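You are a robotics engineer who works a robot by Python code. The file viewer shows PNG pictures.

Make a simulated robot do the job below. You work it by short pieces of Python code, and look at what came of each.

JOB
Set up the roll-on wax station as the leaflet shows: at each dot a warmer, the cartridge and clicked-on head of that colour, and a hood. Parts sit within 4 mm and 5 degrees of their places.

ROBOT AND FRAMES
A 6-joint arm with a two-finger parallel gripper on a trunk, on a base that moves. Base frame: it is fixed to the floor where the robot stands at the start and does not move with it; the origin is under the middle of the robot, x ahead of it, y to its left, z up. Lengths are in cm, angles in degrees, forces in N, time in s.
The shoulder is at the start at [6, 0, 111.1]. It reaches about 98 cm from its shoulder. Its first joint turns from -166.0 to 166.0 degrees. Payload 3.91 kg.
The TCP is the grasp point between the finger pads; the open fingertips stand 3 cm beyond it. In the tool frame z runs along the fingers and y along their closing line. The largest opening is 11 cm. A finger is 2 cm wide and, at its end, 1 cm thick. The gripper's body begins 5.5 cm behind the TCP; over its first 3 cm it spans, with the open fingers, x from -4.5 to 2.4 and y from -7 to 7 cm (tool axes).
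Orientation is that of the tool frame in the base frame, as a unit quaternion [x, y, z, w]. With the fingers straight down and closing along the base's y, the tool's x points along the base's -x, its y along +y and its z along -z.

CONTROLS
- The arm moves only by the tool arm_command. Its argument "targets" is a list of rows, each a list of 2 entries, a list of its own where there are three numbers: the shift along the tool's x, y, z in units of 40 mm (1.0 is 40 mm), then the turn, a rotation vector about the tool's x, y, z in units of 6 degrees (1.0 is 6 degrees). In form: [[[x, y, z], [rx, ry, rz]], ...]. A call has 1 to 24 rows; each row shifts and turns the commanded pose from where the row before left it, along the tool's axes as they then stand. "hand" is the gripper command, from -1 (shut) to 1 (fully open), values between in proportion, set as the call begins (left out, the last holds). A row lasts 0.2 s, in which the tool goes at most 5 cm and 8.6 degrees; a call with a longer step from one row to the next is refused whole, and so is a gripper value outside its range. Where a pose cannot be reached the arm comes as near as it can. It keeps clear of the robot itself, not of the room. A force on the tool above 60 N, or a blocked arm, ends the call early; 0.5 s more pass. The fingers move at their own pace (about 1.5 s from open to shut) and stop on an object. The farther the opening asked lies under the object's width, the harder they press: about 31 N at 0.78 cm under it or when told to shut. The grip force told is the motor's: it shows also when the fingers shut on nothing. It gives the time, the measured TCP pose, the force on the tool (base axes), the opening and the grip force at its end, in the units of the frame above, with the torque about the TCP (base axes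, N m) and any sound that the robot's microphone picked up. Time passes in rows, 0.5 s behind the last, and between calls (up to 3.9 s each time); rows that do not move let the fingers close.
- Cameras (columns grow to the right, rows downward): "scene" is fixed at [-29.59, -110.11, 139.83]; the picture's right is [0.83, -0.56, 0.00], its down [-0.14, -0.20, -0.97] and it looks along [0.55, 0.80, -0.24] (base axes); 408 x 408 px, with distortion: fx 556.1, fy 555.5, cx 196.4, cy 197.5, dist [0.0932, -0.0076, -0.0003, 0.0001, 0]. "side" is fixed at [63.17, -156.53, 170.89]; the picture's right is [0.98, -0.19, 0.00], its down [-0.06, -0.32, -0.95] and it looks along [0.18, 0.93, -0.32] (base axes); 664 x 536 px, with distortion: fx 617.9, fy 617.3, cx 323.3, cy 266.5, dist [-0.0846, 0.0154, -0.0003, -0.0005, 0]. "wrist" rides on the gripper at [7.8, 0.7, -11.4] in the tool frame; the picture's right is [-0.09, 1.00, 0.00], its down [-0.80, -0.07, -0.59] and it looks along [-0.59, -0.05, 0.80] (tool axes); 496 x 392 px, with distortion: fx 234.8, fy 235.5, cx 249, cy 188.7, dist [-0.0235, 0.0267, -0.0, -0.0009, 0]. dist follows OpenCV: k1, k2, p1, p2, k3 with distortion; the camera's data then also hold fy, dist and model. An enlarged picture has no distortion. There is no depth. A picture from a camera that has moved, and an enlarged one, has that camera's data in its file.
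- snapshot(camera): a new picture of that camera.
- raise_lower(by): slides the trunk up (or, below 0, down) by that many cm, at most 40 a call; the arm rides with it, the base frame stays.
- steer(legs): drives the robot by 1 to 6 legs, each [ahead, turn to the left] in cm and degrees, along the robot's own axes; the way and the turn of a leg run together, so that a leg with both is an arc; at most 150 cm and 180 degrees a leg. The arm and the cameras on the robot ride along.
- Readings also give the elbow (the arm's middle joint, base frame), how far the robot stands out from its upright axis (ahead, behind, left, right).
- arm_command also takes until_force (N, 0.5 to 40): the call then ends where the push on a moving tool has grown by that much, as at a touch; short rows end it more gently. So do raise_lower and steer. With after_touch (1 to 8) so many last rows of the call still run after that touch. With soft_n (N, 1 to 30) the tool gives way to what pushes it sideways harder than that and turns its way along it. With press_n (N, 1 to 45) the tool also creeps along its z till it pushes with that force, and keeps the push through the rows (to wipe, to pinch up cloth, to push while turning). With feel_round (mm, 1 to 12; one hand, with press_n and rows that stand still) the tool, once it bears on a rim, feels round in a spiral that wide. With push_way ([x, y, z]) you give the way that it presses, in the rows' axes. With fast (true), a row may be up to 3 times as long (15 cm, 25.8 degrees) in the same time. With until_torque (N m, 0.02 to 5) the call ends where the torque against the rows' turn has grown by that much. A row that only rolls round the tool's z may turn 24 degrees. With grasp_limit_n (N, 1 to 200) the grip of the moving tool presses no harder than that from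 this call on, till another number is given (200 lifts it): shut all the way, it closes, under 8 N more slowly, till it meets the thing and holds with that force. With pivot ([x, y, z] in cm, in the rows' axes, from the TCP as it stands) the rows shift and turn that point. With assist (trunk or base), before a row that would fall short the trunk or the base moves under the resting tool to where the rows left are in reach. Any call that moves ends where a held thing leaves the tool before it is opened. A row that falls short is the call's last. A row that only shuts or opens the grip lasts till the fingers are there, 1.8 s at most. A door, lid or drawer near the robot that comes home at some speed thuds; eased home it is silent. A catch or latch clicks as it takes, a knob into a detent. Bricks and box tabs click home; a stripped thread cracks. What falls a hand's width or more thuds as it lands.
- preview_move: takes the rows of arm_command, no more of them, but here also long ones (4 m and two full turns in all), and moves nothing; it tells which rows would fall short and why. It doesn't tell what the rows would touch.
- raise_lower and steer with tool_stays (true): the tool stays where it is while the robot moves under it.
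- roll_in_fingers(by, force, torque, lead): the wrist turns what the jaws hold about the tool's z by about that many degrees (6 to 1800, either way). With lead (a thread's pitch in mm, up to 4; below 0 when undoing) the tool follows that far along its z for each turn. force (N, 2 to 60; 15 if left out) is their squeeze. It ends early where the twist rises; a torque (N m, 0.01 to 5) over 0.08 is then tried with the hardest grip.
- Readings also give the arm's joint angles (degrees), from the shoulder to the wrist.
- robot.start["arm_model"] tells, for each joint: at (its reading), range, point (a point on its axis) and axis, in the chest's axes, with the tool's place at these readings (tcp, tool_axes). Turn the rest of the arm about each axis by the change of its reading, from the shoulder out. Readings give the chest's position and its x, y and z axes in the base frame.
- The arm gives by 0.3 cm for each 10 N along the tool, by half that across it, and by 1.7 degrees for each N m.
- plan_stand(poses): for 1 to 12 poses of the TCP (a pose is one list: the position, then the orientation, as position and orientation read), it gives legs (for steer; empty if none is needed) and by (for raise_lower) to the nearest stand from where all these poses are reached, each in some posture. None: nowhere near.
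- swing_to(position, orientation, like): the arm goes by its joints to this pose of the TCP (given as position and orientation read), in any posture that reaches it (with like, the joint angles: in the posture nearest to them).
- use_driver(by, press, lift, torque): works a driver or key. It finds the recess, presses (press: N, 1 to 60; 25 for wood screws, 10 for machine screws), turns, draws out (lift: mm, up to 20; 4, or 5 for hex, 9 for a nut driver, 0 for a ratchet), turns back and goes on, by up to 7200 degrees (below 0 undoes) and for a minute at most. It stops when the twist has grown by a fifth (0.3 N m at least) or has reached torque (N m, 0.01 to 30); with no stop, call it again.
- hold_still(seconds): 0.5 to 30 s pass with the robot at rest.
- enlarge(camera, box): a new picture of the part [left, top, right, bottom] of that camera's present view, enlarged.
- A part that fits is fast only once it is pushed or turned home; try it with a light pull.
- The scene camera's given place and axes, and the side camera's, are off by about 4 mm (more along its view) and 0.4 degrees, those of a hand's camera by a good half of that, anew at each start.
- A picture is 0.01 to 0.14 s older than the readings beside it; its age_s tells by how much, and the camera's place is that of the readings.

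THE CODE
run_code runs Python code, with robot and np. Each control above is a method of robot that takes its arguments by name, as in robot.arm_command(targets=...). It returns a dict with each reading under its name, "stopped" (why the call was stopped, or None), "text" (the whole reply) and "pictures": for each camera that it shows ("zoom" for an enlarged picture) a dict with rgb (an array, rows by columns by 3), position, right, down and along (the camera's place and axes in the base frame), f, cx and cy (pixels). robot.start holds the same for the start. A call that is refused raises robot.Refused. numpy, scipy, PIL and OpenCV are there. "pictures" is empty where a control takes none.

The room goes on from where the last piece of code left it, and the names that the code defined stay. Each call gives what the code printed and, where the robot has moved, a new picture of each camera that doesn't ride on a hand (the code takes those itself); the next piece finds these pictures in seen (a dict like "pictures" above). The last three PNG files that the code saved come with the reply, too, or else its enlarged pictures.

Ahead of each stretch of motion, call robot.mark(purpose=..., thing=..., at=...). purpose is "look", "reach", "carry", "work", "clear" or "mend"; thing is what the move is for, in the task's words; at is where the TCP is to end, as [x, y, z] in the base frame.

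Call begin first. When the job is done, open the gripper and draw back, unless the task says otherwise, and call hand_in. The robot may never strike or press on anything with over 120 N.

Request:
begin()

```text
The code runs in /workdir/runs/start0.
clock: 0.0
position: [40.44, -14.7, 113.0]
orientation: [0.0, 1.0, -0.002, 0.0]
ft_force: [0.3, 0.2, -0.8]
ft_torque: [0.03, -0.03, -0.02]
opening: 11.0
finger_force: 0.0
joint angles: [23.0, 1.1, 0.0, 122.8, 0.0, 56.1, -22.9]
elbow: [10.18, -2.15, 151.12]
trunk travel left (down, up): [-53.6, 7.4]
robot x, y, heading: [-0.4, -0.06, -0.0]
stands out: [45.9, 26.0, 26.3, 26.3]
chest position: [-0.03, -0.01, 110.97]
chest axes: [[1.0, 0.0, -0.0001], [0.0, 1.0, 0.0], [0.0001, 0.0, 1.0]]
at 0 s; pictures: scene, side
```

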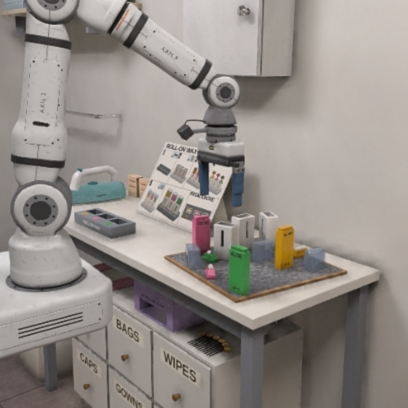

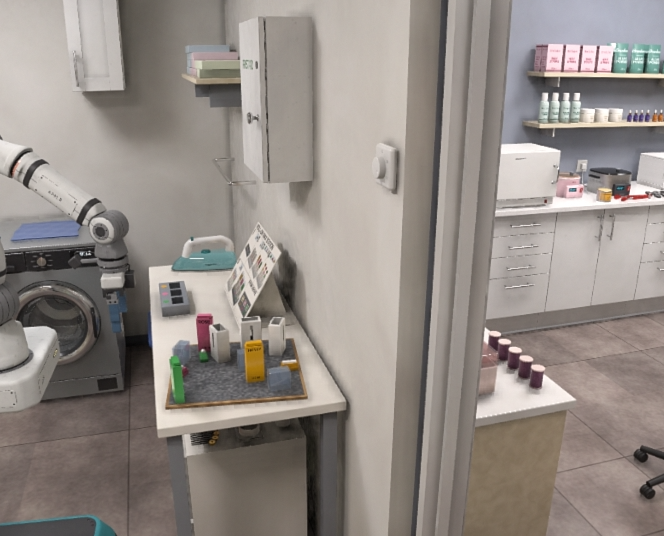

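```python
from PIL import Image
import cv2, json
print(robot.start.keys())
print(robot.start["arm_model"])
def save(p,name,scale=1):
    im=Image.fromarray(p['rgb'])
    if scale!=1: im=im.resize((int(im.width*scale),int(im.height*scale)),Image.LANCZOS)
    im.save(name)
z1=robot.enlarge(camera='scene',box=[130,130,240,240]); 
print(z1['text']); print({k:v for k,v in z1['pictures']['zoom'].items() if k!='rgb'})
save(z1['pictures']['zoom'],'a.png')
z2=robot.enlarge(camera='scene',box=[160,170,350,320]); save(z2['pictures']['zoom'],'b.png')
z3=robot.enlarge(camera='side',box=[145,270,325,420]); save(z3['pictures']['zoom'],'c.png')
print(z3['pictures']['zoom']['rgb'].shape)
```

```text
dict_keys(['stopped', 'text', 'clock', 'position', 'orientation', 'ft_force', 'ft_torque', 'opening', 'finger_force', 'joint angles', 'elbow', 'trunk travel left (down, up)', 'robot x, y, heading', 'stands out', 'chest position', 'chest axes', 'pictures', 'arm_model'])
{'at': [22.97, 1.08, 0.0, 122.83, -0.05, 56.06, -22.9], 'range': [[-164.0, 164.0], [-84.0, 118.0], [0.0, 0.0], [2.0, 147.0], [-164.0, 164.0], [-115.0, 115.0], [-172.0, 172.0]], 'point': [[5.99, 0.0, -15.98], [5.99, 0.0, 0.02], [6.2, -0.09, 12.01], [10.16, -1.77, 39.94], [21.15, -6.43, 36.47], [40.38, -14.57, 22.44], [40.38, -14.58, 15.44]], 'axis': [[0.0001, 0.0, -1.0], [0.3902, 0.9207, 0.0], [0.0, 0.0, 0.0], [0.3902, 0.9207, 0.0], [0.7642, -0.3238, -0.5578], [0.3898, 0.9209, -0.0006], [0.0004, -0.0009, -1.0]], 'slides': [False, False, False, False, False, False, False], 'tcp': [40.39, -14.59, 1.94], 'tool_axes': [[-1.0, 0.0007, -0.0004], [0.0007, 1.0, -0.0009], [0.0004, -0.0009, -1.0]]}
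3.71 times; it has an f, cx and cy of its own
{'position': array([ -29.59, -110.11,  139.83]), 'right': array([ 0.8271, -0.5621,  0.    ]), 'down': array([-0.1355, -0.1994, -0.9705]), 'along': array([ 0.5455,  0.8027, -0.2411]), 'f': 2062.2, 'cx': 246.0, 'cy': 250.3, 'age_s': 0.045}
(536, 664, 3)
at 0 s; pictures: a.png, b.png, c.png
```

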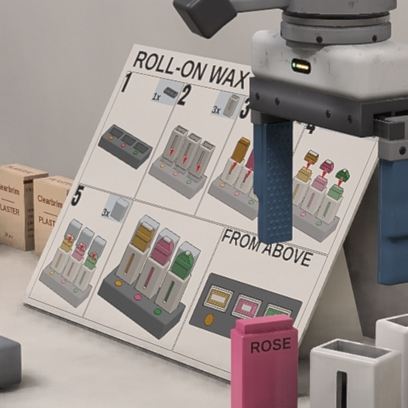

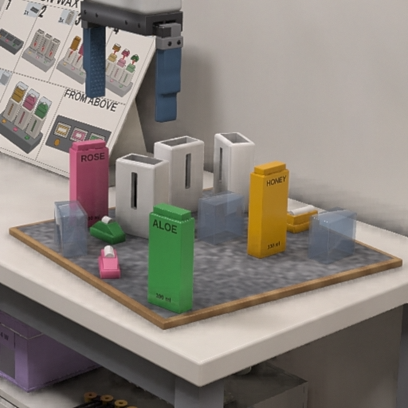

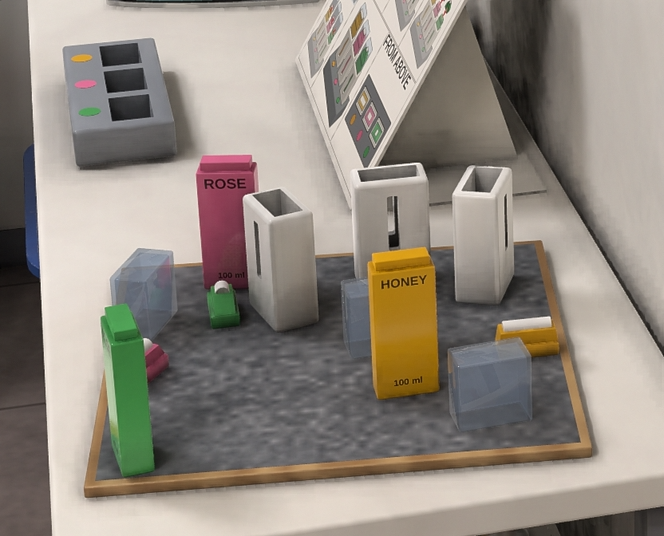

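```python
w=robot.snapshot(camera='wrist'); print(w['text']); print({k:v for k,v in w['pictures']['wrist'].items() if k!='rgb'})
W0=w['pictures']['wrist']
save(W0,'a.png',2)
z=robot.enlarge(camera='scene',box=[155,138,223,206]); save(z['pictures']['zoom'],'b.png',2)
z=robot.enlarge(camera='scene',box=[135,170,215,238]); save(z['pictures']['zoom'],'c.png',2)
```

```text
taken
{'position': array([ 32.63, -13.93, 124.42]), 'right': array([ 0.0877,  0.9962, -0.0025]), 'down': array([ 0.8007, -0.0689,  0.5952]), 'along': array([ 0.5927, -0.0542, -0.8036]), 'f': 234.8, 'cx': 249.0, 'cy': 188.7, 'fy': 235.5, 'dist': array([-0.0235,  0.0267, -0.    , -0.0009,  0.    ]), 'model': 'radial', 'age_s': 0.051}
at 0 s; pictures: a.png, b.png, c.png
```

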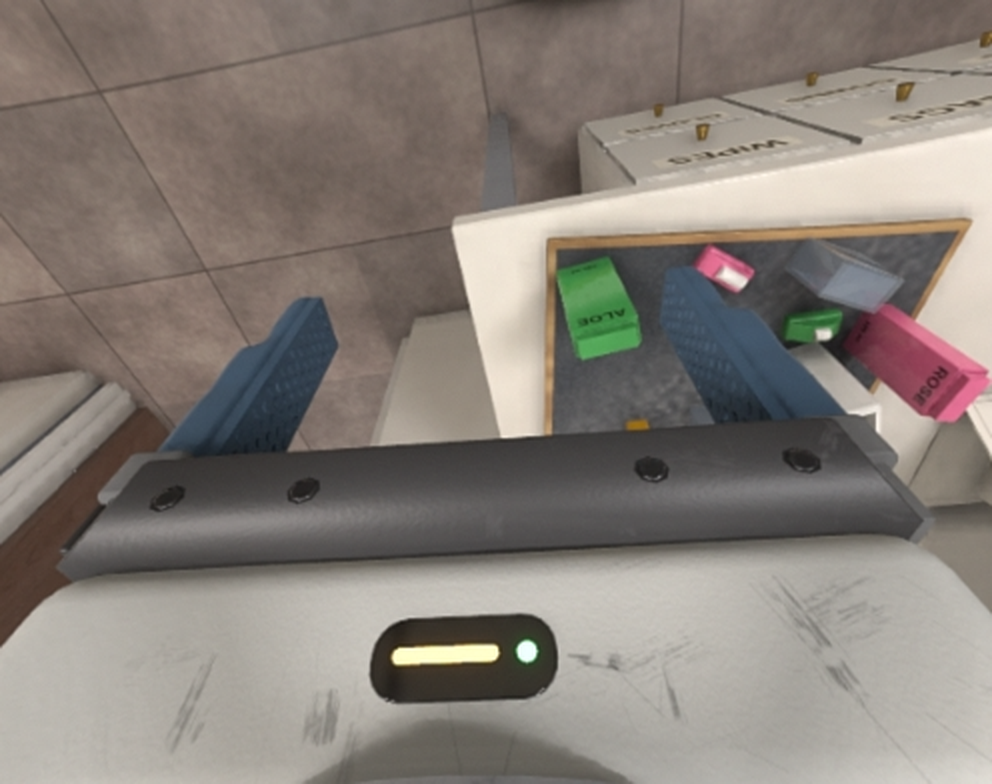

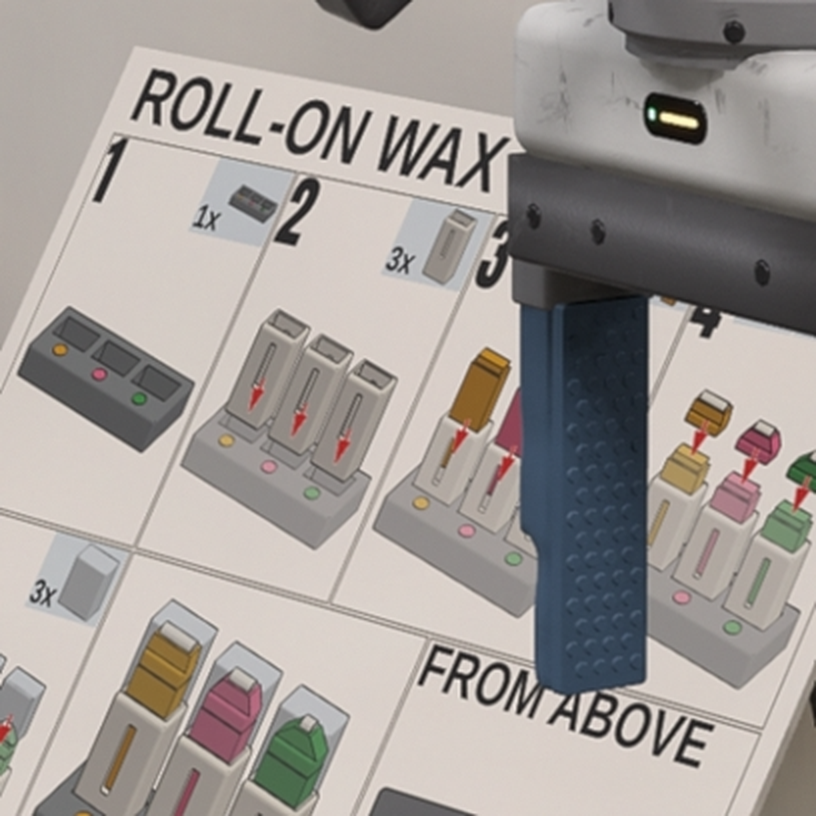

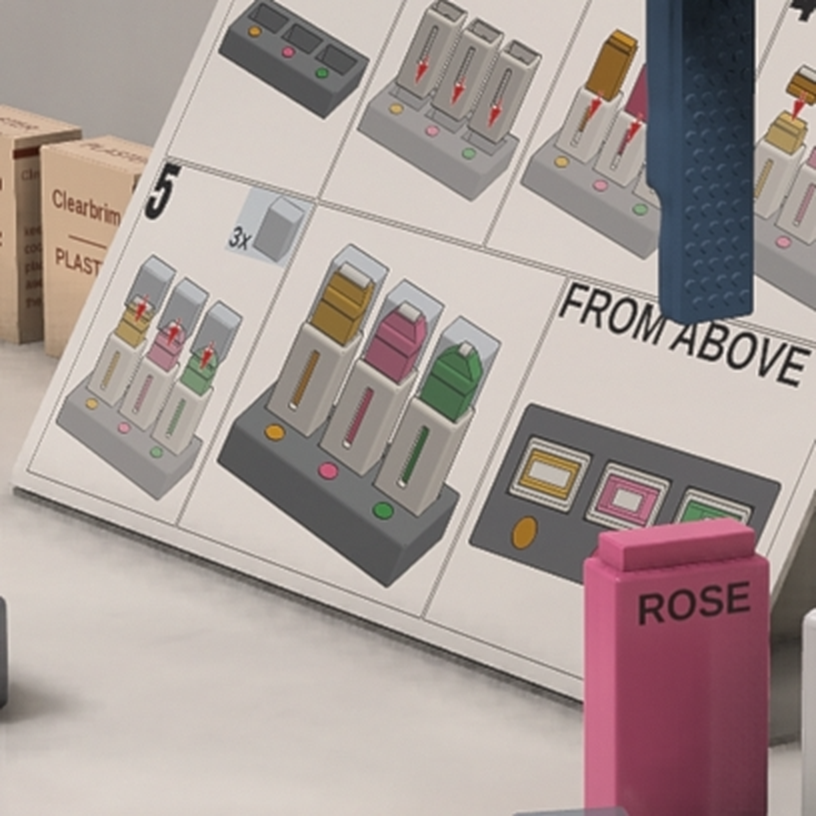

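```python
def zoom(cam,box,name=None,scale=1):
    z=robot.enlarge(camera=cam,box=box)['pictures']['zoom']
    if name: save(z,name,scale)
    return z
Zs1=zoom('side',[190,295,300,384],'a.png',1.5)
Zc1=zoom('scene',[205,200,285,280],'b.png',2.4)
Zs2=zoom('side',[125,255,235,344],'c.png',1.5)
for z in (Zs1,Zc1,Zs2): print({k:v for k,v in z.items() if k!='rgb'}, z['rgb'].shape)
```

```text
{'position': array([  63.17, -156.53,  170.89]), 'right': array([ 0.9825, -0.1863,  0.    ]), 'down': array([-0.0601, -0.3167, -0.9466]), 'along': array([ 0.1764,  0.93  , -0.3224]), 'f': 3686.3, 'cx': 801.7, 'cy': -170.3, 'age_s': 0.036} (536, 664, 3)
{'position': array([ -29.59, -110.11,  139.83]), 'right': array([ 0.8271, -0.5621,  0.    ]), 'down': array([-0.1355, -0.1994, -0.9705]), 'along': array([ 0.5455,  0.8027, -0.2411]), 'f': 2838.8, 'cx': -43.5, 'cy': -12.7, 'age_s': 0.045} (408, 408, 3)
{'position': array([  63.17, -156.53,  170.89]), 'right': array([ 0.9825, -0.1863,  0.    ]), 'down': array([-0.0601, -0.3167, -0.9466]), 'along': array([ 0.1764,  0.93  , -0.3224]), 'f': 3671.6, 'cx': 1189.4, 'cy': 69.7, 'age_s': 0.036} (536, 664, 3)
at 0 s; pictures: a.png, b.png, c.png
```

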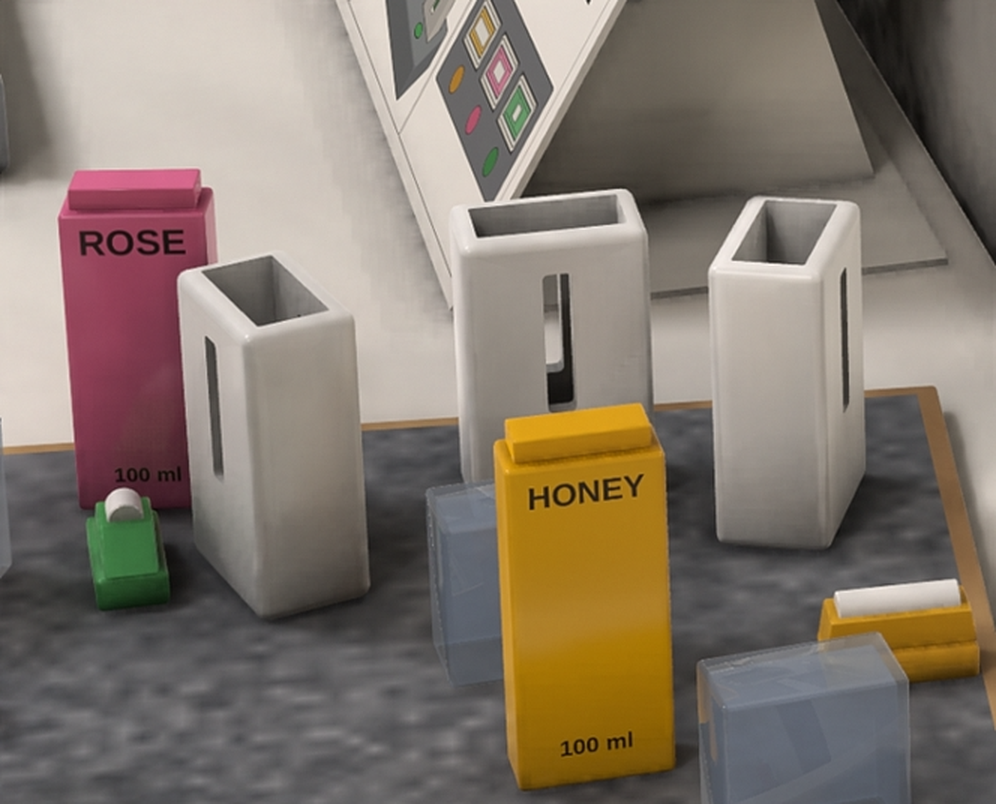

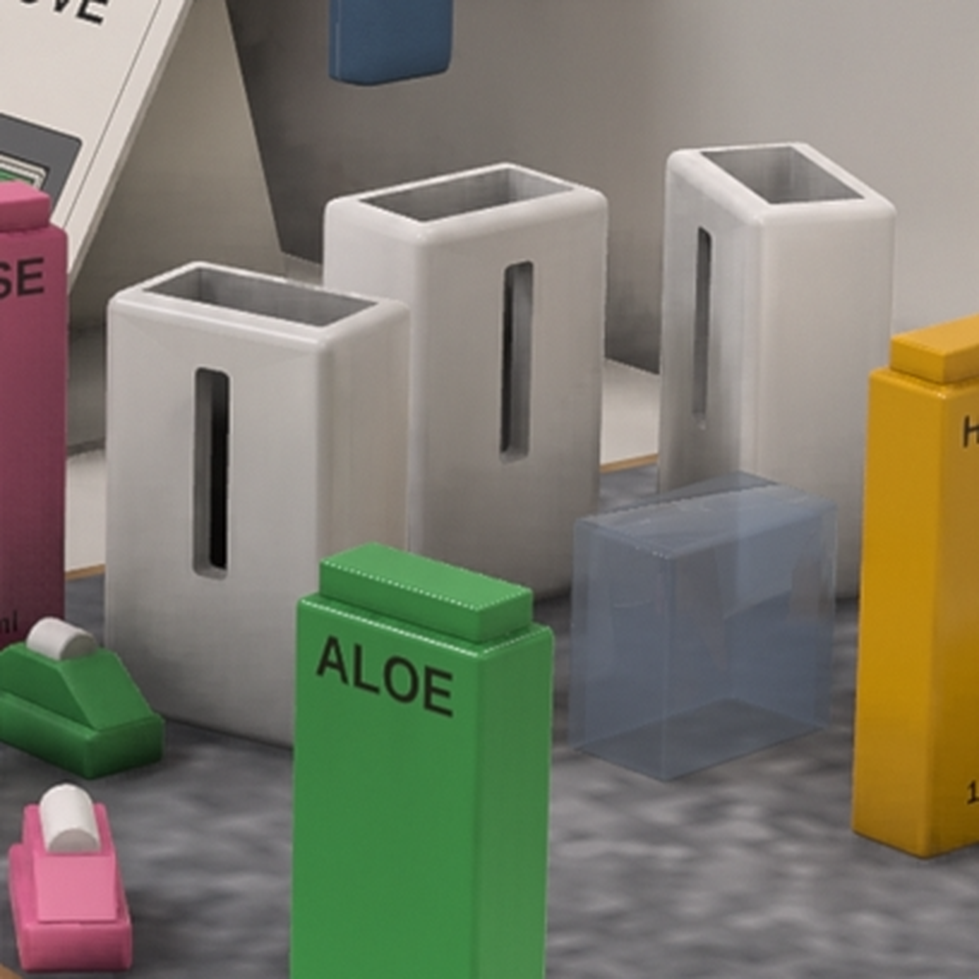

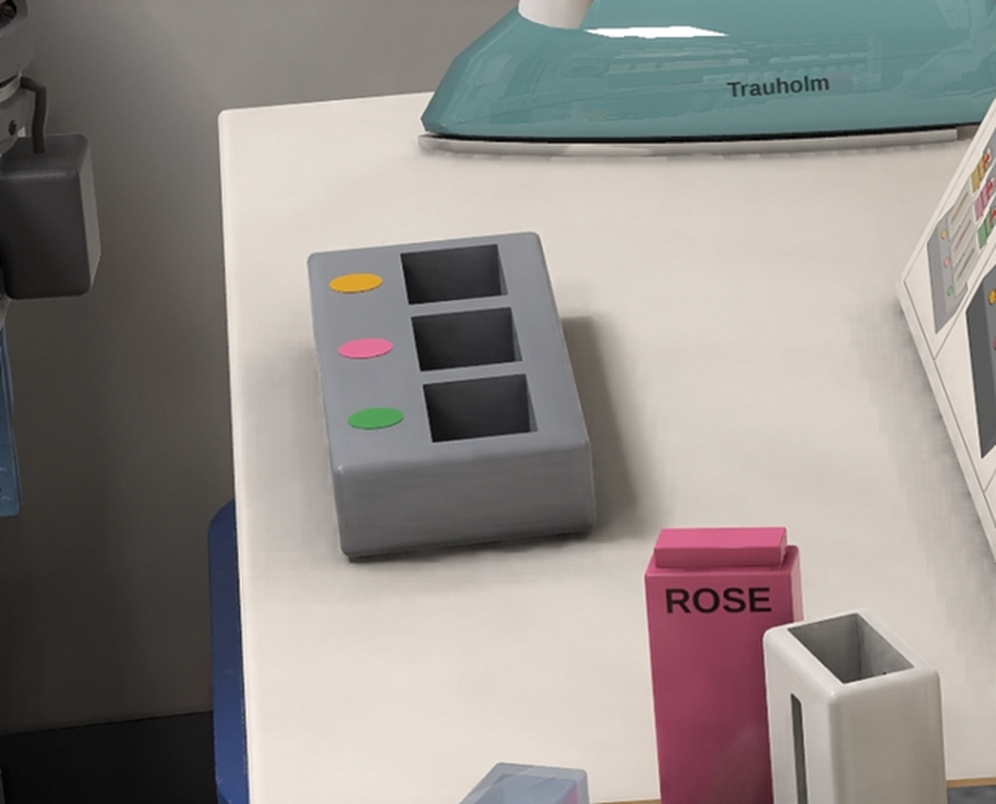

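```python
Zc2=zoom('scene',[70,190,140,260],'a.png',2.4)
Zs3=zoom('side',[155,325,265,414],'b.png',1.5)
Zs4=zoom('side',[225,325,335,414],'c.png',1.5)
```

```text
at 0 s; pictures: a.png, b.png, c.png
```

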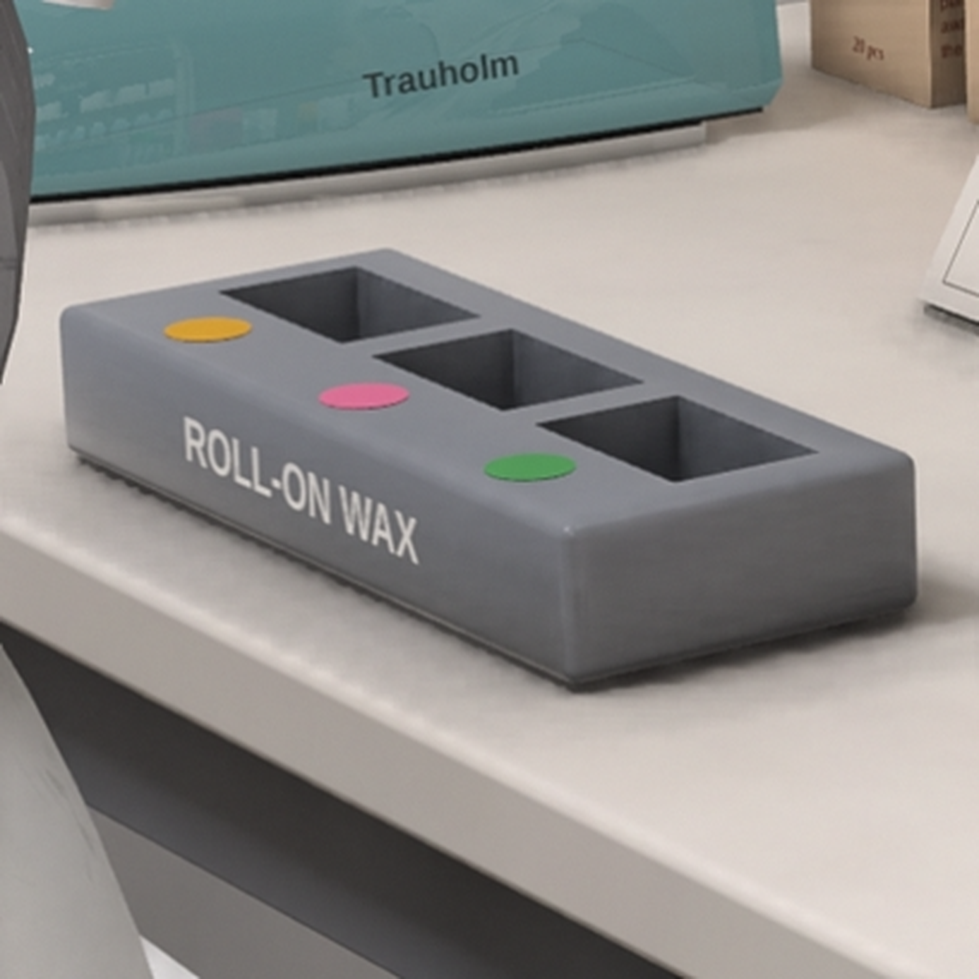

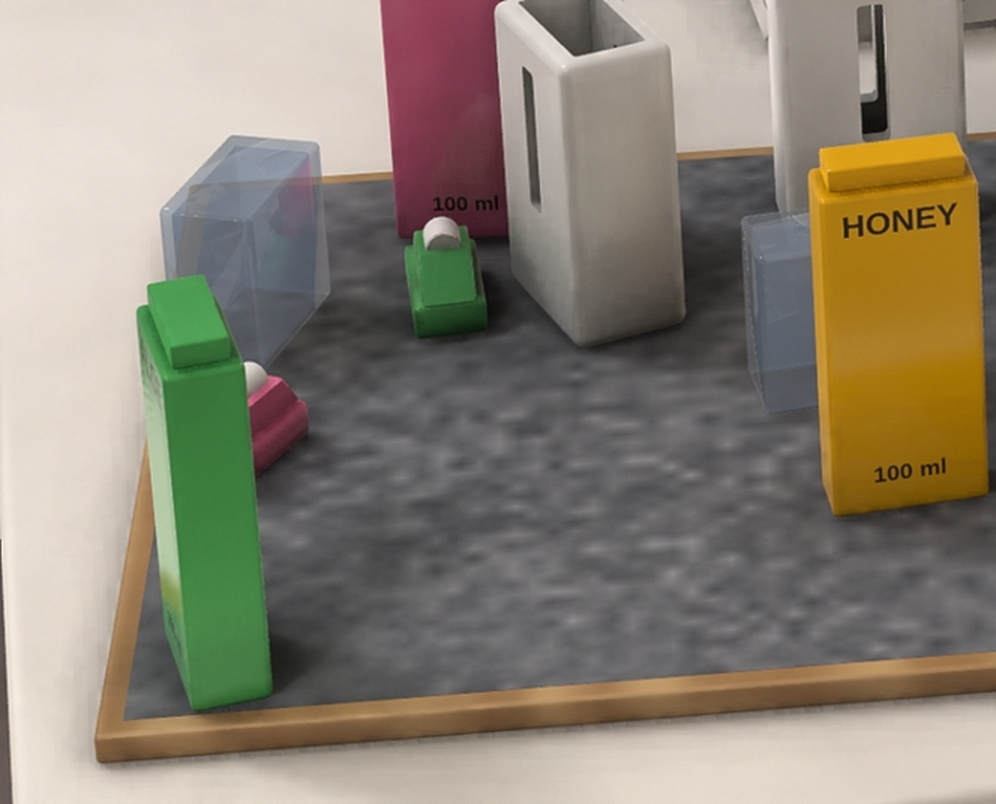

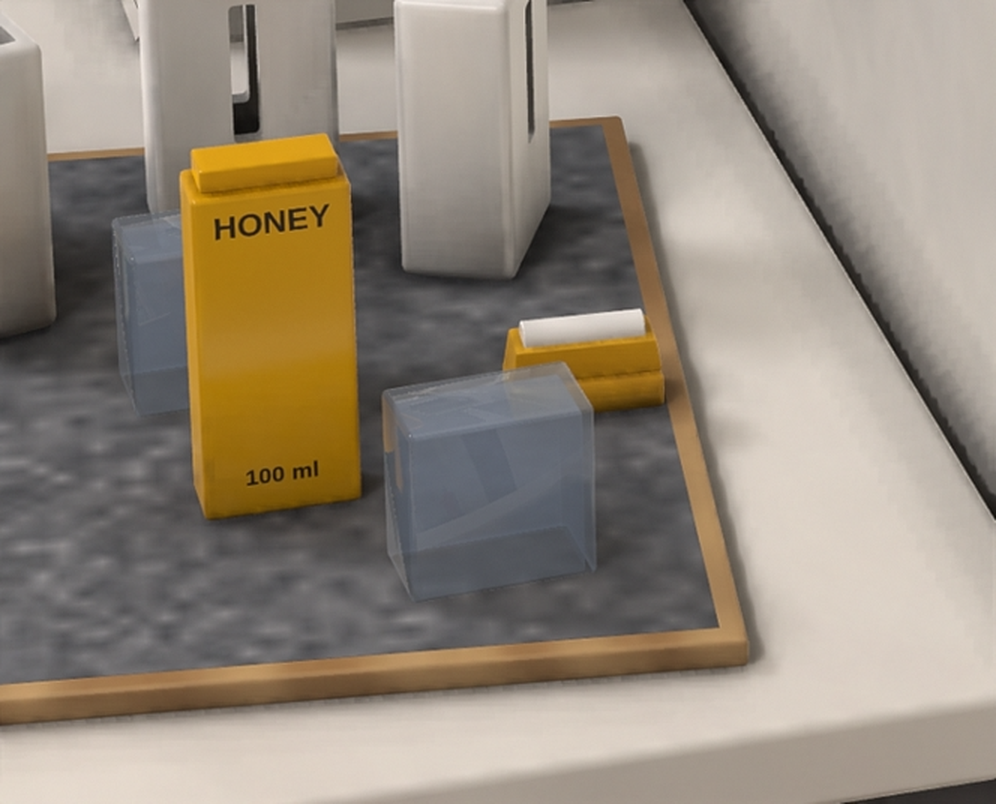

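```python
Zc3=zoom('scene',[160,205,260,305],'a.png',2.4)
Zc4=zoom('scene',[258,210,353,305],'b.png',2.4)
Zw1=zoom('wrist',[250,90,496,284],'c.png',2)
print({k:v for k,v in Zw1.items() if k!='rgb'}, Zw1['rgb'].shape)
```

```text
{'position': array([ 32.63, -13.93, 124.42]), 'right': array([ 0.0877,  0.9962, -0.0025]), 'down': array([ 0.8007, -0.0689,  0.5952]), 'along': array([ 0.5927, -0.0542, -0.8036]), 'f': 467.9, 'cx': 1.6, 'cy': 197.2, 'age_s': 0.051} (388, 496, 3)
at 0 s; pictures: a.png, b.png, c.png
```

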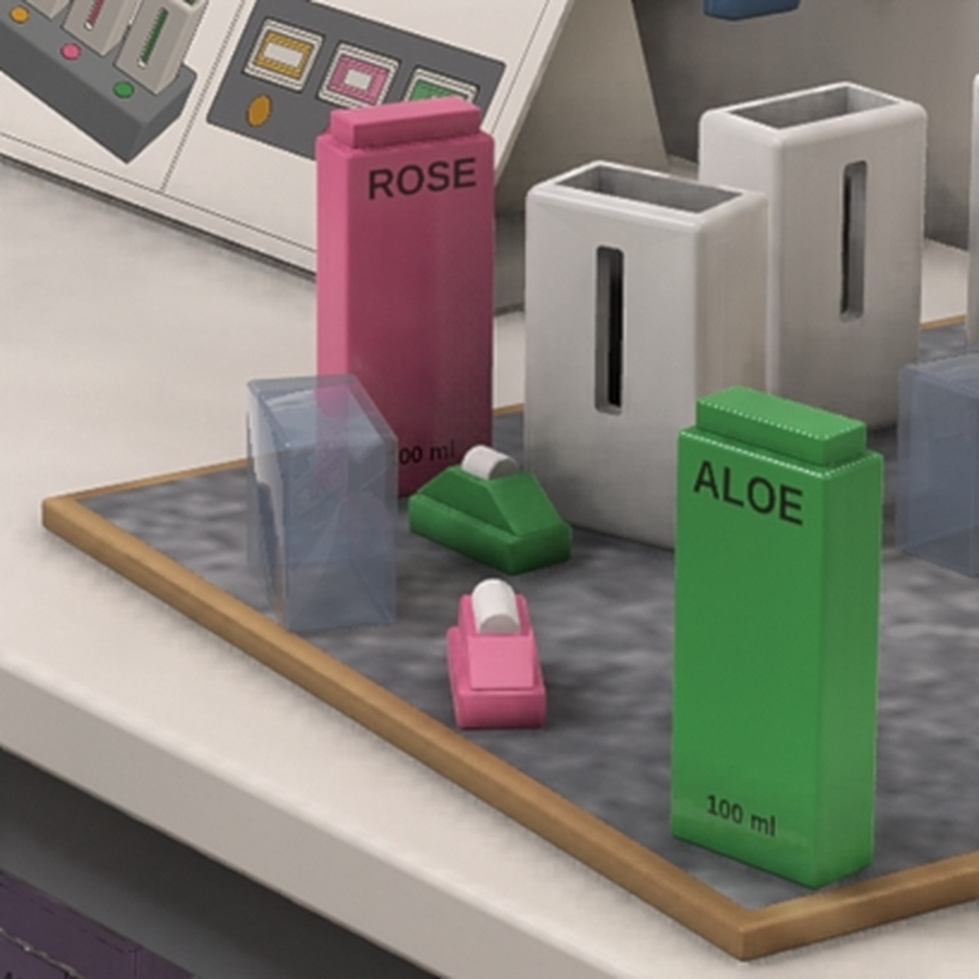

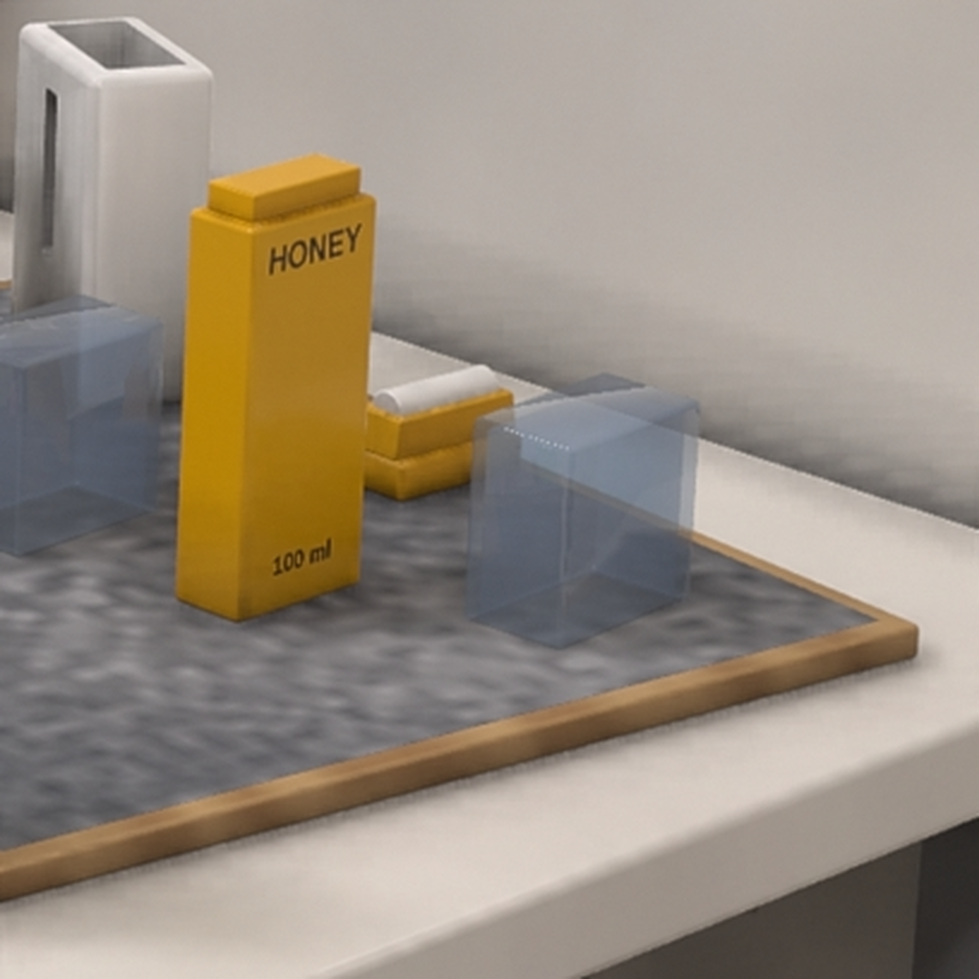

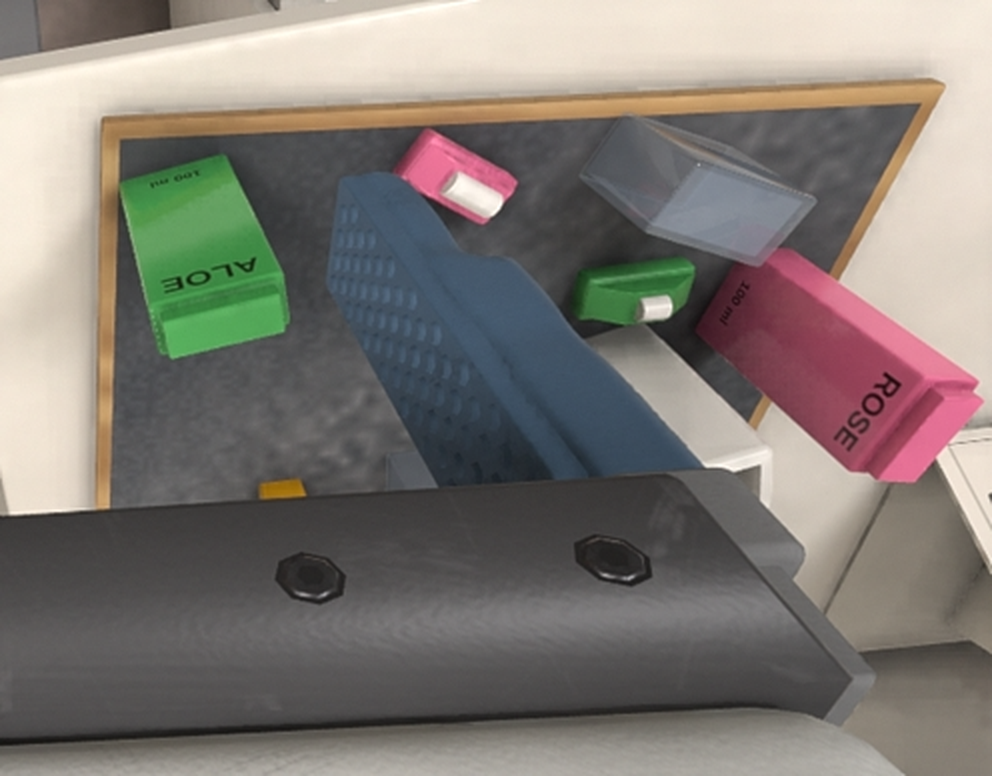

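```python
from scipy.spatial.transform import Rotation as Rot
from scipy.optimize import least_squares
np.set_printoptions(precision=2,suppress=True,linewidth=160)
OBS=[]  # (cam, pic, name, u, v)
def add(cam,pic,s,d):
    for n,(u,v) in d.items(): OBS.append((cam,pic,n,(u+0.5)/s-0.5,(v+0.5)/s-0.5))
def quad(n,pts): return {f'{n}{i}':p for i,p in enumerate(pts) if p is not None}
add('scene',Zc2,2.4,{**quad('PY',[(219,292),(357,266),(482,316),(342,343)]),**quad('PP',[(372,356),(512,328),(645,381),(504,410)]),**quad('PG',[(537,424),(678,395),(819,451),(677,481)]),**quad('dot',[(208,329),(364,396),(531,467)])})
add('side',Zs2,1.5,{**quad('PY',[(400,253),(498,244),(509,294),(409,304)]),**quad('PP',[(411,316),(511,307),(523,361),(420,371)]),**quad('PG',[(423,384),(525,374),(538,431),(433,442)]),**quad('dot',[(356,283),(365,348),(376,418)])})
add('scene',Zc1,2.4,{**quad('WA',[(141,290),(199,267),(381,301),(323,326)]),**quad('WB',[(357,200),(508,168),(574,188),(421,221)]),**quad('WC',[(700,151),(789,147),(864,198),(772,204)])})
add('side',Zs1,1.5,{**quad('WA',[(200,270),(272,255),(329,310),(257,326)]),**quad('WB',[(468,208),(616,195),(624,222),(476,238)]),**quad('WC',[(765,200),(837,204),(805,265),(730,262)]),**quad('CR',[(75,171),(199,169),(197,186),(69,188)]),**quad('CH',[(505,420),(641,403),(651,426),(514,443)])})
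add('scene',Zc3,2.4,{**quad('CR',[(331,111),(455,98),(481,109),(354,123)]),**quad('CA',[(696,399),(741,386),(865,423),(822,438)]),'T0':(43,500),'T3':(745,926)})
add('scene',Zc4,2.4,{**quad('CH',[(209,181),(317,154),(361,167),(253,197)]),'T2':(918,625)})
add('side',Zs3,1.5,{**quad('CA',[(148,283),(204,275),(231,337),(172,346)]),'T3':(96,739)})
add('side',Zs4,1.5,{'T2':(747,641)})
add('wrist',Zw1,2,{'T3':(103,122),'T0':(945,85),'CA1':(286,331),'CA2':(171,359),'CR1':(915,482),'CR0':(983,402)})
CAL={'scene':np.zeros(6),'side':np.zeros(6),'wrist':np.zeros(6)}
def campose(cam,pic,cal=None):
    d=(cal or CAL)[cam]
    R=np.array([pic['right'],pic['down'],pic['along']]).T
    U,_,Vt=np.linalg.svd(R); R=U@Vt
    return np.array(pic['position'])+R@d[:3], R@Rot.from_rotvec(np.radians(d[3:])).as_matrix()
def proj(cam,pic,P,cal=None):
    c,R=campose(cam,pic,cal); q=(np.atleast_2d(P)-c)@R
    x=q[:,0]/q[:,2]; y=q[:,1]/q[:,2]
    if 'dist' in pic:
        k1,k2,p1,p2,k3=pic['dist']; r2=x*x+y*y; m=1+k1*r2+k2*r2*r2
        x,y=x*m+2*p1*x*y+p2*(r2+2*x*x), y*m+p1*(r2+2*y*y)+2*p2*x*y
    return np.stack([pic['f']*x+pic['cx'],pic.get('fy',pic['f'])*y+pic['cy']],1)
def ray(cam,pic,u,v,cal=None):
    c,R=campose(cam,pic,cal)
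    x=(u-pic['cx'])/pic['f']; y=(v-pic['cy'])/pic.get('fy',pic['f'])
    if 'dist' in pic:
        x,y=cv2.undistortPoints(np.array([[[x,y]]],float),np.eye(3),np.array(pic['dist'],float))[0,0]
    d=R@np.array([x,y,1.]); return c,d/np.linalg.norm(d)
def tri(rs):
    A=sum(np.eye(3)-np.outer(d,d) for c,d in rs); b=sum((np.eye(3)-np.outer(d,d))@c for c,d in rs)
    P=np.linalg.solve(A,b); return P,[float(np.linalg.norm(np.cross(P-c,d))) for c,d in rs]
def onz(cam,pic,s,u,v,z):
    c,d=ray(cam,pic,(u+.5)/s-.5,(v+.5)/s-.5); return c+d*(z-c[2])/d[2]
names=sorted(set(o[2] for o in OBS))
for n in names:
    rs=[ray(o[0],o[1],o[3],o[4]) for o in OBS if o[2]==n]
    if len(rs)>1:
        P,e=tri(rs); print(n,P,np.array(e))
Zc5=zoom('scene',[180,135,260,215],'a.png',2.4)
Zs5=zoom('side',[70,255,180,344],'b.png',1.5)
Zw2=zoom('wrist',[60,110,260,268],'c.png',2)
```

```text
CA0 [50.81 -6.61 95.79] [0.71 0.71]
CA1 [52.45 -5.55 95.38] [0.9  0.71 0.46]
CA2 [53.31 -9.67 95.36] [0.78 0.7  0.38]
CA3 [ 51.65 -10.62  95.73] [0.69 0.69]
CH0 [70.87 -1.5  95.81] [0.78 0.78]
CH1 [75.09 -1.14 95.79] [0.82 0.82]
CH2 [75.25 -2.68 95.76] [0.8 0.8]
CH3 [71.04 -3.03 95.73] [0.79 0.79]
CR0 [57.84 21.25 95.64] [0.71 0.98 0.51]
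CR1 [62.04 20.82 95.52] [0.76 1.03 0.51]
CR2 [61.92 18.38 95.86] [0.82 0.82]
CR3 [57.67 18.9  95.95] [0.78 0.78]
PG0 [47.77 57.25 87.51] [0.85 0.85]
PG1 [51.79 57.71 87.47] [0.85 0.85]
PG2 [52.44 51.49 87.44] [0.83 0.83]
PG3 [48.41 50.96 87.49] [0.82 0.82]
PP0 [46.96 65.05 87.55] [0.87 0.87]
PP1 [51.02 65.53 87.51] [0.85 0.85]
PP2 [51.67 59.27 87.47] [0.83 0.83]
PP3 [47.59 58.71 87.53] [0.84 0.84]
PY0 [46.17 72.73 87.6 ] [0.89 0.89]
PY1 [50.27 73.3  87.54] [0.88 0.88]
PY2 [50.9  67.06 87.51] [0.87 0.87]
PY3 [46.81 66.52 87.56] [0.86 0.86]
T0 [50.3  25.69 82.94] [0.67 0.67]
T2 [ 86.12 -13.3   83.77] [0.83 0.83]
T3 [ 48.51 -11.16  83.5 ] [0.8  0.63 0.49]
WA0 [61.86 14.6  94.45] [0.81 0.81]
WA1 [64.25 15.52 94.39] [0.81 0.81]
WA2 [65.94 10.64 94.45] [0.79 0.79]
WA3 [63.59  9.82 94.45] [0.79 0.79]
WB0 [70.93 17.97 94.46] [0.85 0.85]
WB1 [75.99 18.28 94.4 ] [0.84 0.84]
WB2 [76.04 15.76 94.47] [0.85 0.85]
WB3 [71.03 15.55 94.43] [0.81 0.81]
WC0 [80.93 16.68 94.47] [0.87 0.87]
WC1 [83.32 16.01 94.39] [0.9 0.9]
WC2 [81.65 11.32 94.37] [0.86 0.86]
WC3 [79.22 11.97 94.42] [0.83 0.83]
dot0 [44.49 69.49 87.58] [0.84 0.84]
dot1 [45.26 61.73 87.55] [0.84 0.84]
dot2 [46.07 54.   87.48] [0.82 0.82]
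at 0 s; pictures: a.png, b.png, c.png
```

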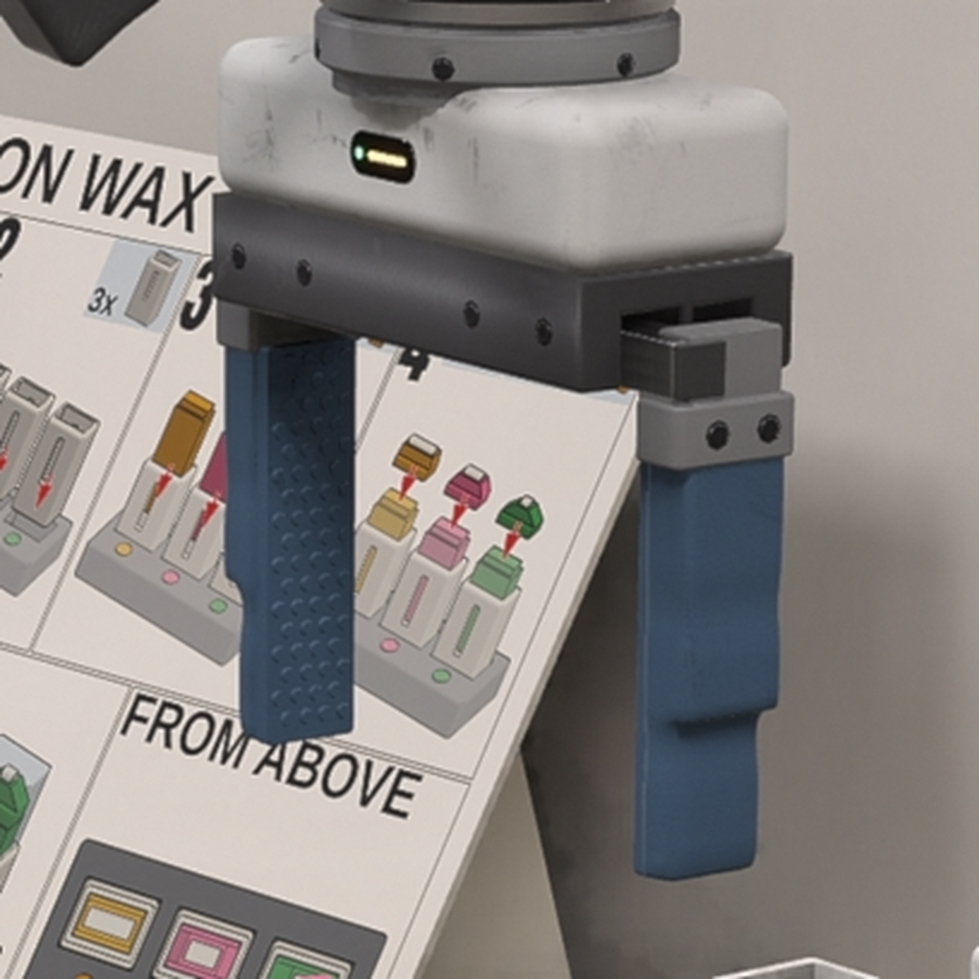

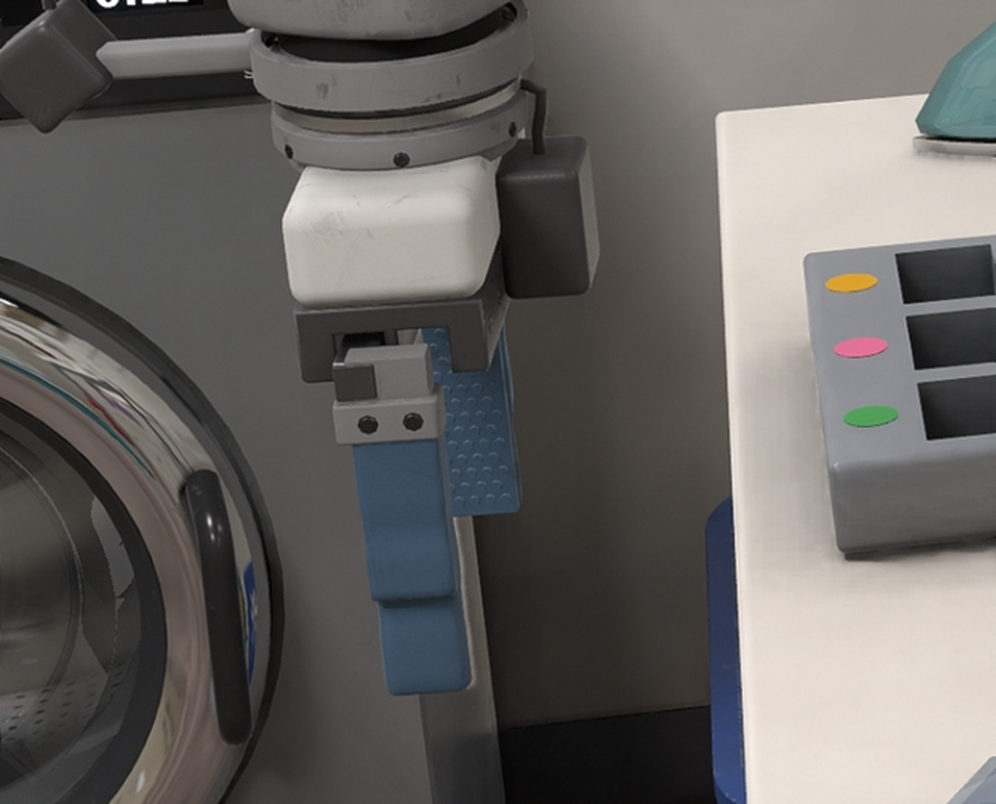

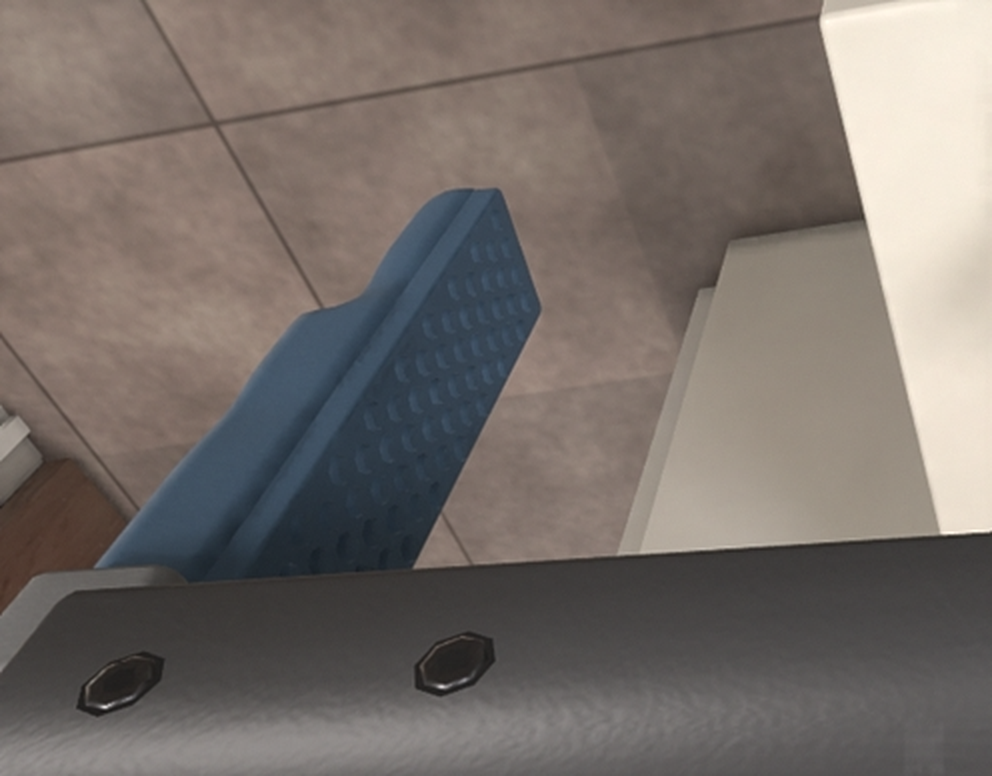

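```python
def T_of(r): return np.array(r['position'],float), Rot.from_quat(r['orientation']).as_matrix()
S0=robot.start; p0,R0=T_of(S0)
KN=[] # known points: cam,pic,P,u,v,sigma_cm
def addk(cam,pic,s,r,lst,sig=0.05):
    p,R=T_of(r)
    for q,(u,v) in lst: KN.append((cam,pic,p+R@np.array(q,float),(u+.5)/s-.5,(v+.5)/s-.5,sig))
addk('wrist',Zw2,2,S0,[((1,-5.5,3),(498,187)),((-1,-5.5,3),(542,309))])
addk('wrist',Zw1,2,S0,[((1,5.5,3),(339,177)),((-1,5.5,3),(328,286))])
addk('scene',Zc5,2.4,S0,[((1,5.5,3),(271,743)),((-1,5.5,3),(353,733)),((1,-5.5,3),(635,871))],0.08)
addk('side',Zs5,1.5,S0,[((-1,5.5,3),(519,513)),((1,-6.3,3),(388,695)),((-1,-6.3,3),(471,690))],0.08)
def grp(n):
    if n[0]=='P' or n.startswith('dot'): return 'base'
    if n[0]=='W': return 'W'
    if n[0]=='C': return 'C'
    if n[0]=='T': return 'T'
    return None
PT={}
def bundle(verbose=True):
    global CAL
    cnt={}
    for o in OBS: cnt[o[2]]=cnt.get(o[2],0)+1
    ns=[n for n in sorted(cnt) if cnt[n]>1]
    X0=np.array([tri([ray(o[0],o[1],o[3],o[4]) for o in OBS if o[2]==n])[0] for n in ns])
    ix={n:i for i,n in enumerate(ns)}
    cams=['scene','side','wrist']
    pics={}
    for o in OBS:
        if o[2] in ix: pics.setdefault(id(o[1]),(o[0],o[1],[]))[2].append((ix[o[2]],o[3],o[4]))
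    G={}
    for n in ns:
        if grp(n): G.setdefault(grp(n),[]).append(ix[n])
    def res(x,rep=False):
        cal={c:x[6*i:6*i+6] for i,c in enumerate(cams)}; X=x[18:].reshape(-1,3); r=[]
        for c in cams: r.append(cal[c]/(np.array([.4,.4,.7,.4,.4,.4])*(0.55 if c=='wrist' else 1)))
        for cam,pic,l in pics.values():
            l=np.array(l); P=X[l[:,0].astype(int)]; dist=np.linalg.norm(P-pic['position'],axis=1)[:,None]
            e=(proj(cam,pic,P,cal)-l[:,1:])/pic['f']*dist
            if rep: print(cam,len(l),'rms cm',np.sqrt((e**2).mean()).round(3),'max',np.abs(e).max().round(3),ns[int(l[np.abs(e).max(1).argmax(),0])])
            r.append((e/(0.06 if cam=='wrist' else 0.05)).ravel())
        for cam,pic,P,u,v,sg in KN:
            e=(proj(cam,pic,P,cal)[0]-[u,v])/pic['f']*np.linalg.norm(P-pic['position'])
            if rep: print('known',cam,e)
            r.append(e/sg)
        for g,l in G.items(): r.append((X[l,2]-X[l,2].mean())/0.02)
        return np.concatenate(r)
    s=least_squares(res,np.concatenate([CAL[c] for c in cams]+[X0.ravel()]),loss='soft_l1',f_scale=2)
    CAL={c:s.x[6*i:6*i+6] for i,c in enumerate(cams)}
    for n in ns: PT[n]=s.x[18:].reshape(-1,3)[ix[n]]
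    if verbose: res(s.x,True); print(CAL)
def rect(n):
    Q=np.array([PT[f'{n}{i}'] for i in range(4)]); return rectQ(Q)
def rectQ(Q):
    a=(Q[1]-Q[0]+Q[2]-Q[3])[:2]/2; b=(Q[0]-Q[3]+Q[1]-Q[2])[:2]/2
    if np.linalg.norm(a)<np.linalg.norm(b): a,b=b,a
    bp=np.array([b[1],-b[0]]); bp*=np.sign(bp@a)
    d=a*np.linalg.norm(a)+bp*np.linalg.norm(b)
    return Q.mean(0), round(float(np.degrees(np.arctan2(d[1],d[0]))%180),1), round(float(np.linalg.norm(a)),2), round(float(np.linalg.norm(b)),2)
bundle()
for n in ['PY','PP','PG','WA','WB','WC','CR','CH','CA']: print(n,*rect(n))
for n in ['T0','T2','T3','dot0','dot1','dot2']: print(n,PT[n])
```

```text
scene 15 rms cm 0.012 max 0.021 PY1
side 15 rms cm 0.015 max 0.035 PP2
scene 12 rms cm 0.019 max 0.04 WC1
side 20 rms cm 0.014 max 0.028 CH1
scene 10 rms cm 0.026 max 0.047 CR1
scene 5 rms cm 0.013 max 0.024 CH0
side 5 rms cm 0.016 max 0.03 T3
side 1 rms cm 0.004 max 0.005 T2
wrist 6 rms cm 0.021 max 0.043 CA1
known wrist [ 0.02 -0.04]
known wrist [0.02 0.04]
known wrist [ 0.02 -0.03]
known wrist [-0.06  0.01]
known scene [-0.01  0.05]
known scene [ 0.11 -0.03]
known scene [-0.03 -0.02]
known side [-0.  0.]
known side [ 0.02 -0.  ]
known side [-0.06 -0.04]
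{'scene': array([-0.48,  0.05,  0.02,  0.08, -0.19, -0.26]), 'side': array([-0.03,  0.22,  0.42, -0.3 ,  0.05,  0.12]), 'wrist': array([ 0.05, -0.07,  0.78, -0.15,  0.14, -0.08])}
PY [48.45 71.93 86.32] 96.0 6.37 4.13
PP [49.23 64.05 86.32] 95.8 6.43 4.11
PG [50.03 56.15 86.32] 95.9 6.38 4.07
WA [63.93 13.88 93.57] 109.8 5.13 2.51
WB [73.57 18.17 93.57] 2.8 5.06 2.46
WC [81.39 15.23 93.57] 70.8 5.08 2.5
CR [59.86 20.71 94.99] 172.3 4.23 1.48
CH [73.12 -1.02 95.  ] 4.9 4.25 1.61
CA [51.99 -7.49 94.99] 101.4 4.18 1.65
T0 [49.94 25.63 83.04]
T2 [ 86.22 -12.44  83.04]
T3 [ 48.53 -10.87  83.04]
dot0 [44.38 71.57 86.32]
dot1 [45.15 63.69 86.32]
dot2 [45.97 55.79 86.32]
at 0 s; pictures: none, as the robot has not moved
```

```python
SC=S0['pictures']['scene']; SD=S0['pictures']['side']
def t2(a,b,pa=SC,pb=SD,sa=1,sb=1):
    P,e=tri([ray('scene',pa,(a[0]+.5)/sa-.5,(a[1]+.5)/sa-.5),ray('side',pb,(b[0]+.5)/sb-.5,(b[1]+.5)/sb-.5)]); return P,round(e[0],2)
print('cab front near',t2((259,76),(268,183)))
print('cab wall near',t2((292,76),(312,180)))
print('table near front',t2((251,320),(157,429)))
print('table near back',t2((380,270),(346,402)))
print('leaflet top far',t2((166,142),(258,222)))
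print('leaflet bottom far',t2((136,212),(225,286)))
for uv in [(149,267),(157,429)]: print('table',onz('side',SD,1,*uv,82.2))
print('leaflet bottom near',onz('side',Zs1,1.5,455,305,82.2))
print('leaflet top near',t2((232,167),(280,251)))
print('cab far',onz('side',SD,1,244,165,t2((259,76),(268,183))[0][2]))
print('washer',onz('side',SD,1,124,391,0),onz('side',SD,1,45,398,0))
zoom('scene',[0,150,258,408],'a.png',2)
zoom('side',[0,200,400,523],'b.png',1.5)
zoom('side',[200,0,420,320],'c.png',1.5)
```

```text
cab front near (array([ 80.62,  20.98, 134.98]), 0.11)
cab wall near (array([ 93.65,  20.85, 135.06]), 0.2)
table near front (array([ 46.69, -18.83,  81.55]), 0.05)
table near back (array([ 96.15, -15.48,  82.07]), 0.14)
leaflet top far (array([ 81.82,  77.35, 108.38]), 0.1)
leaflet bottom far (array([67.75, 77.33, 82.32]), 0.28)
table [ 35.7  108.41  82.2 ]
table [ 46.81 -19.73  82.2 ]
leaflet bottom near [71.07 36.26 82.2 ]
leaflet top near (array([ 86.28,  41.36, 105.52]), 1.8)
cab far [ 75.83  52.68 134.98]
washer [ 11.82 147.     0.  ] [-29.22 146.57   0.  ]
at 0 s; pictures: a.png, b.png, c.png
```

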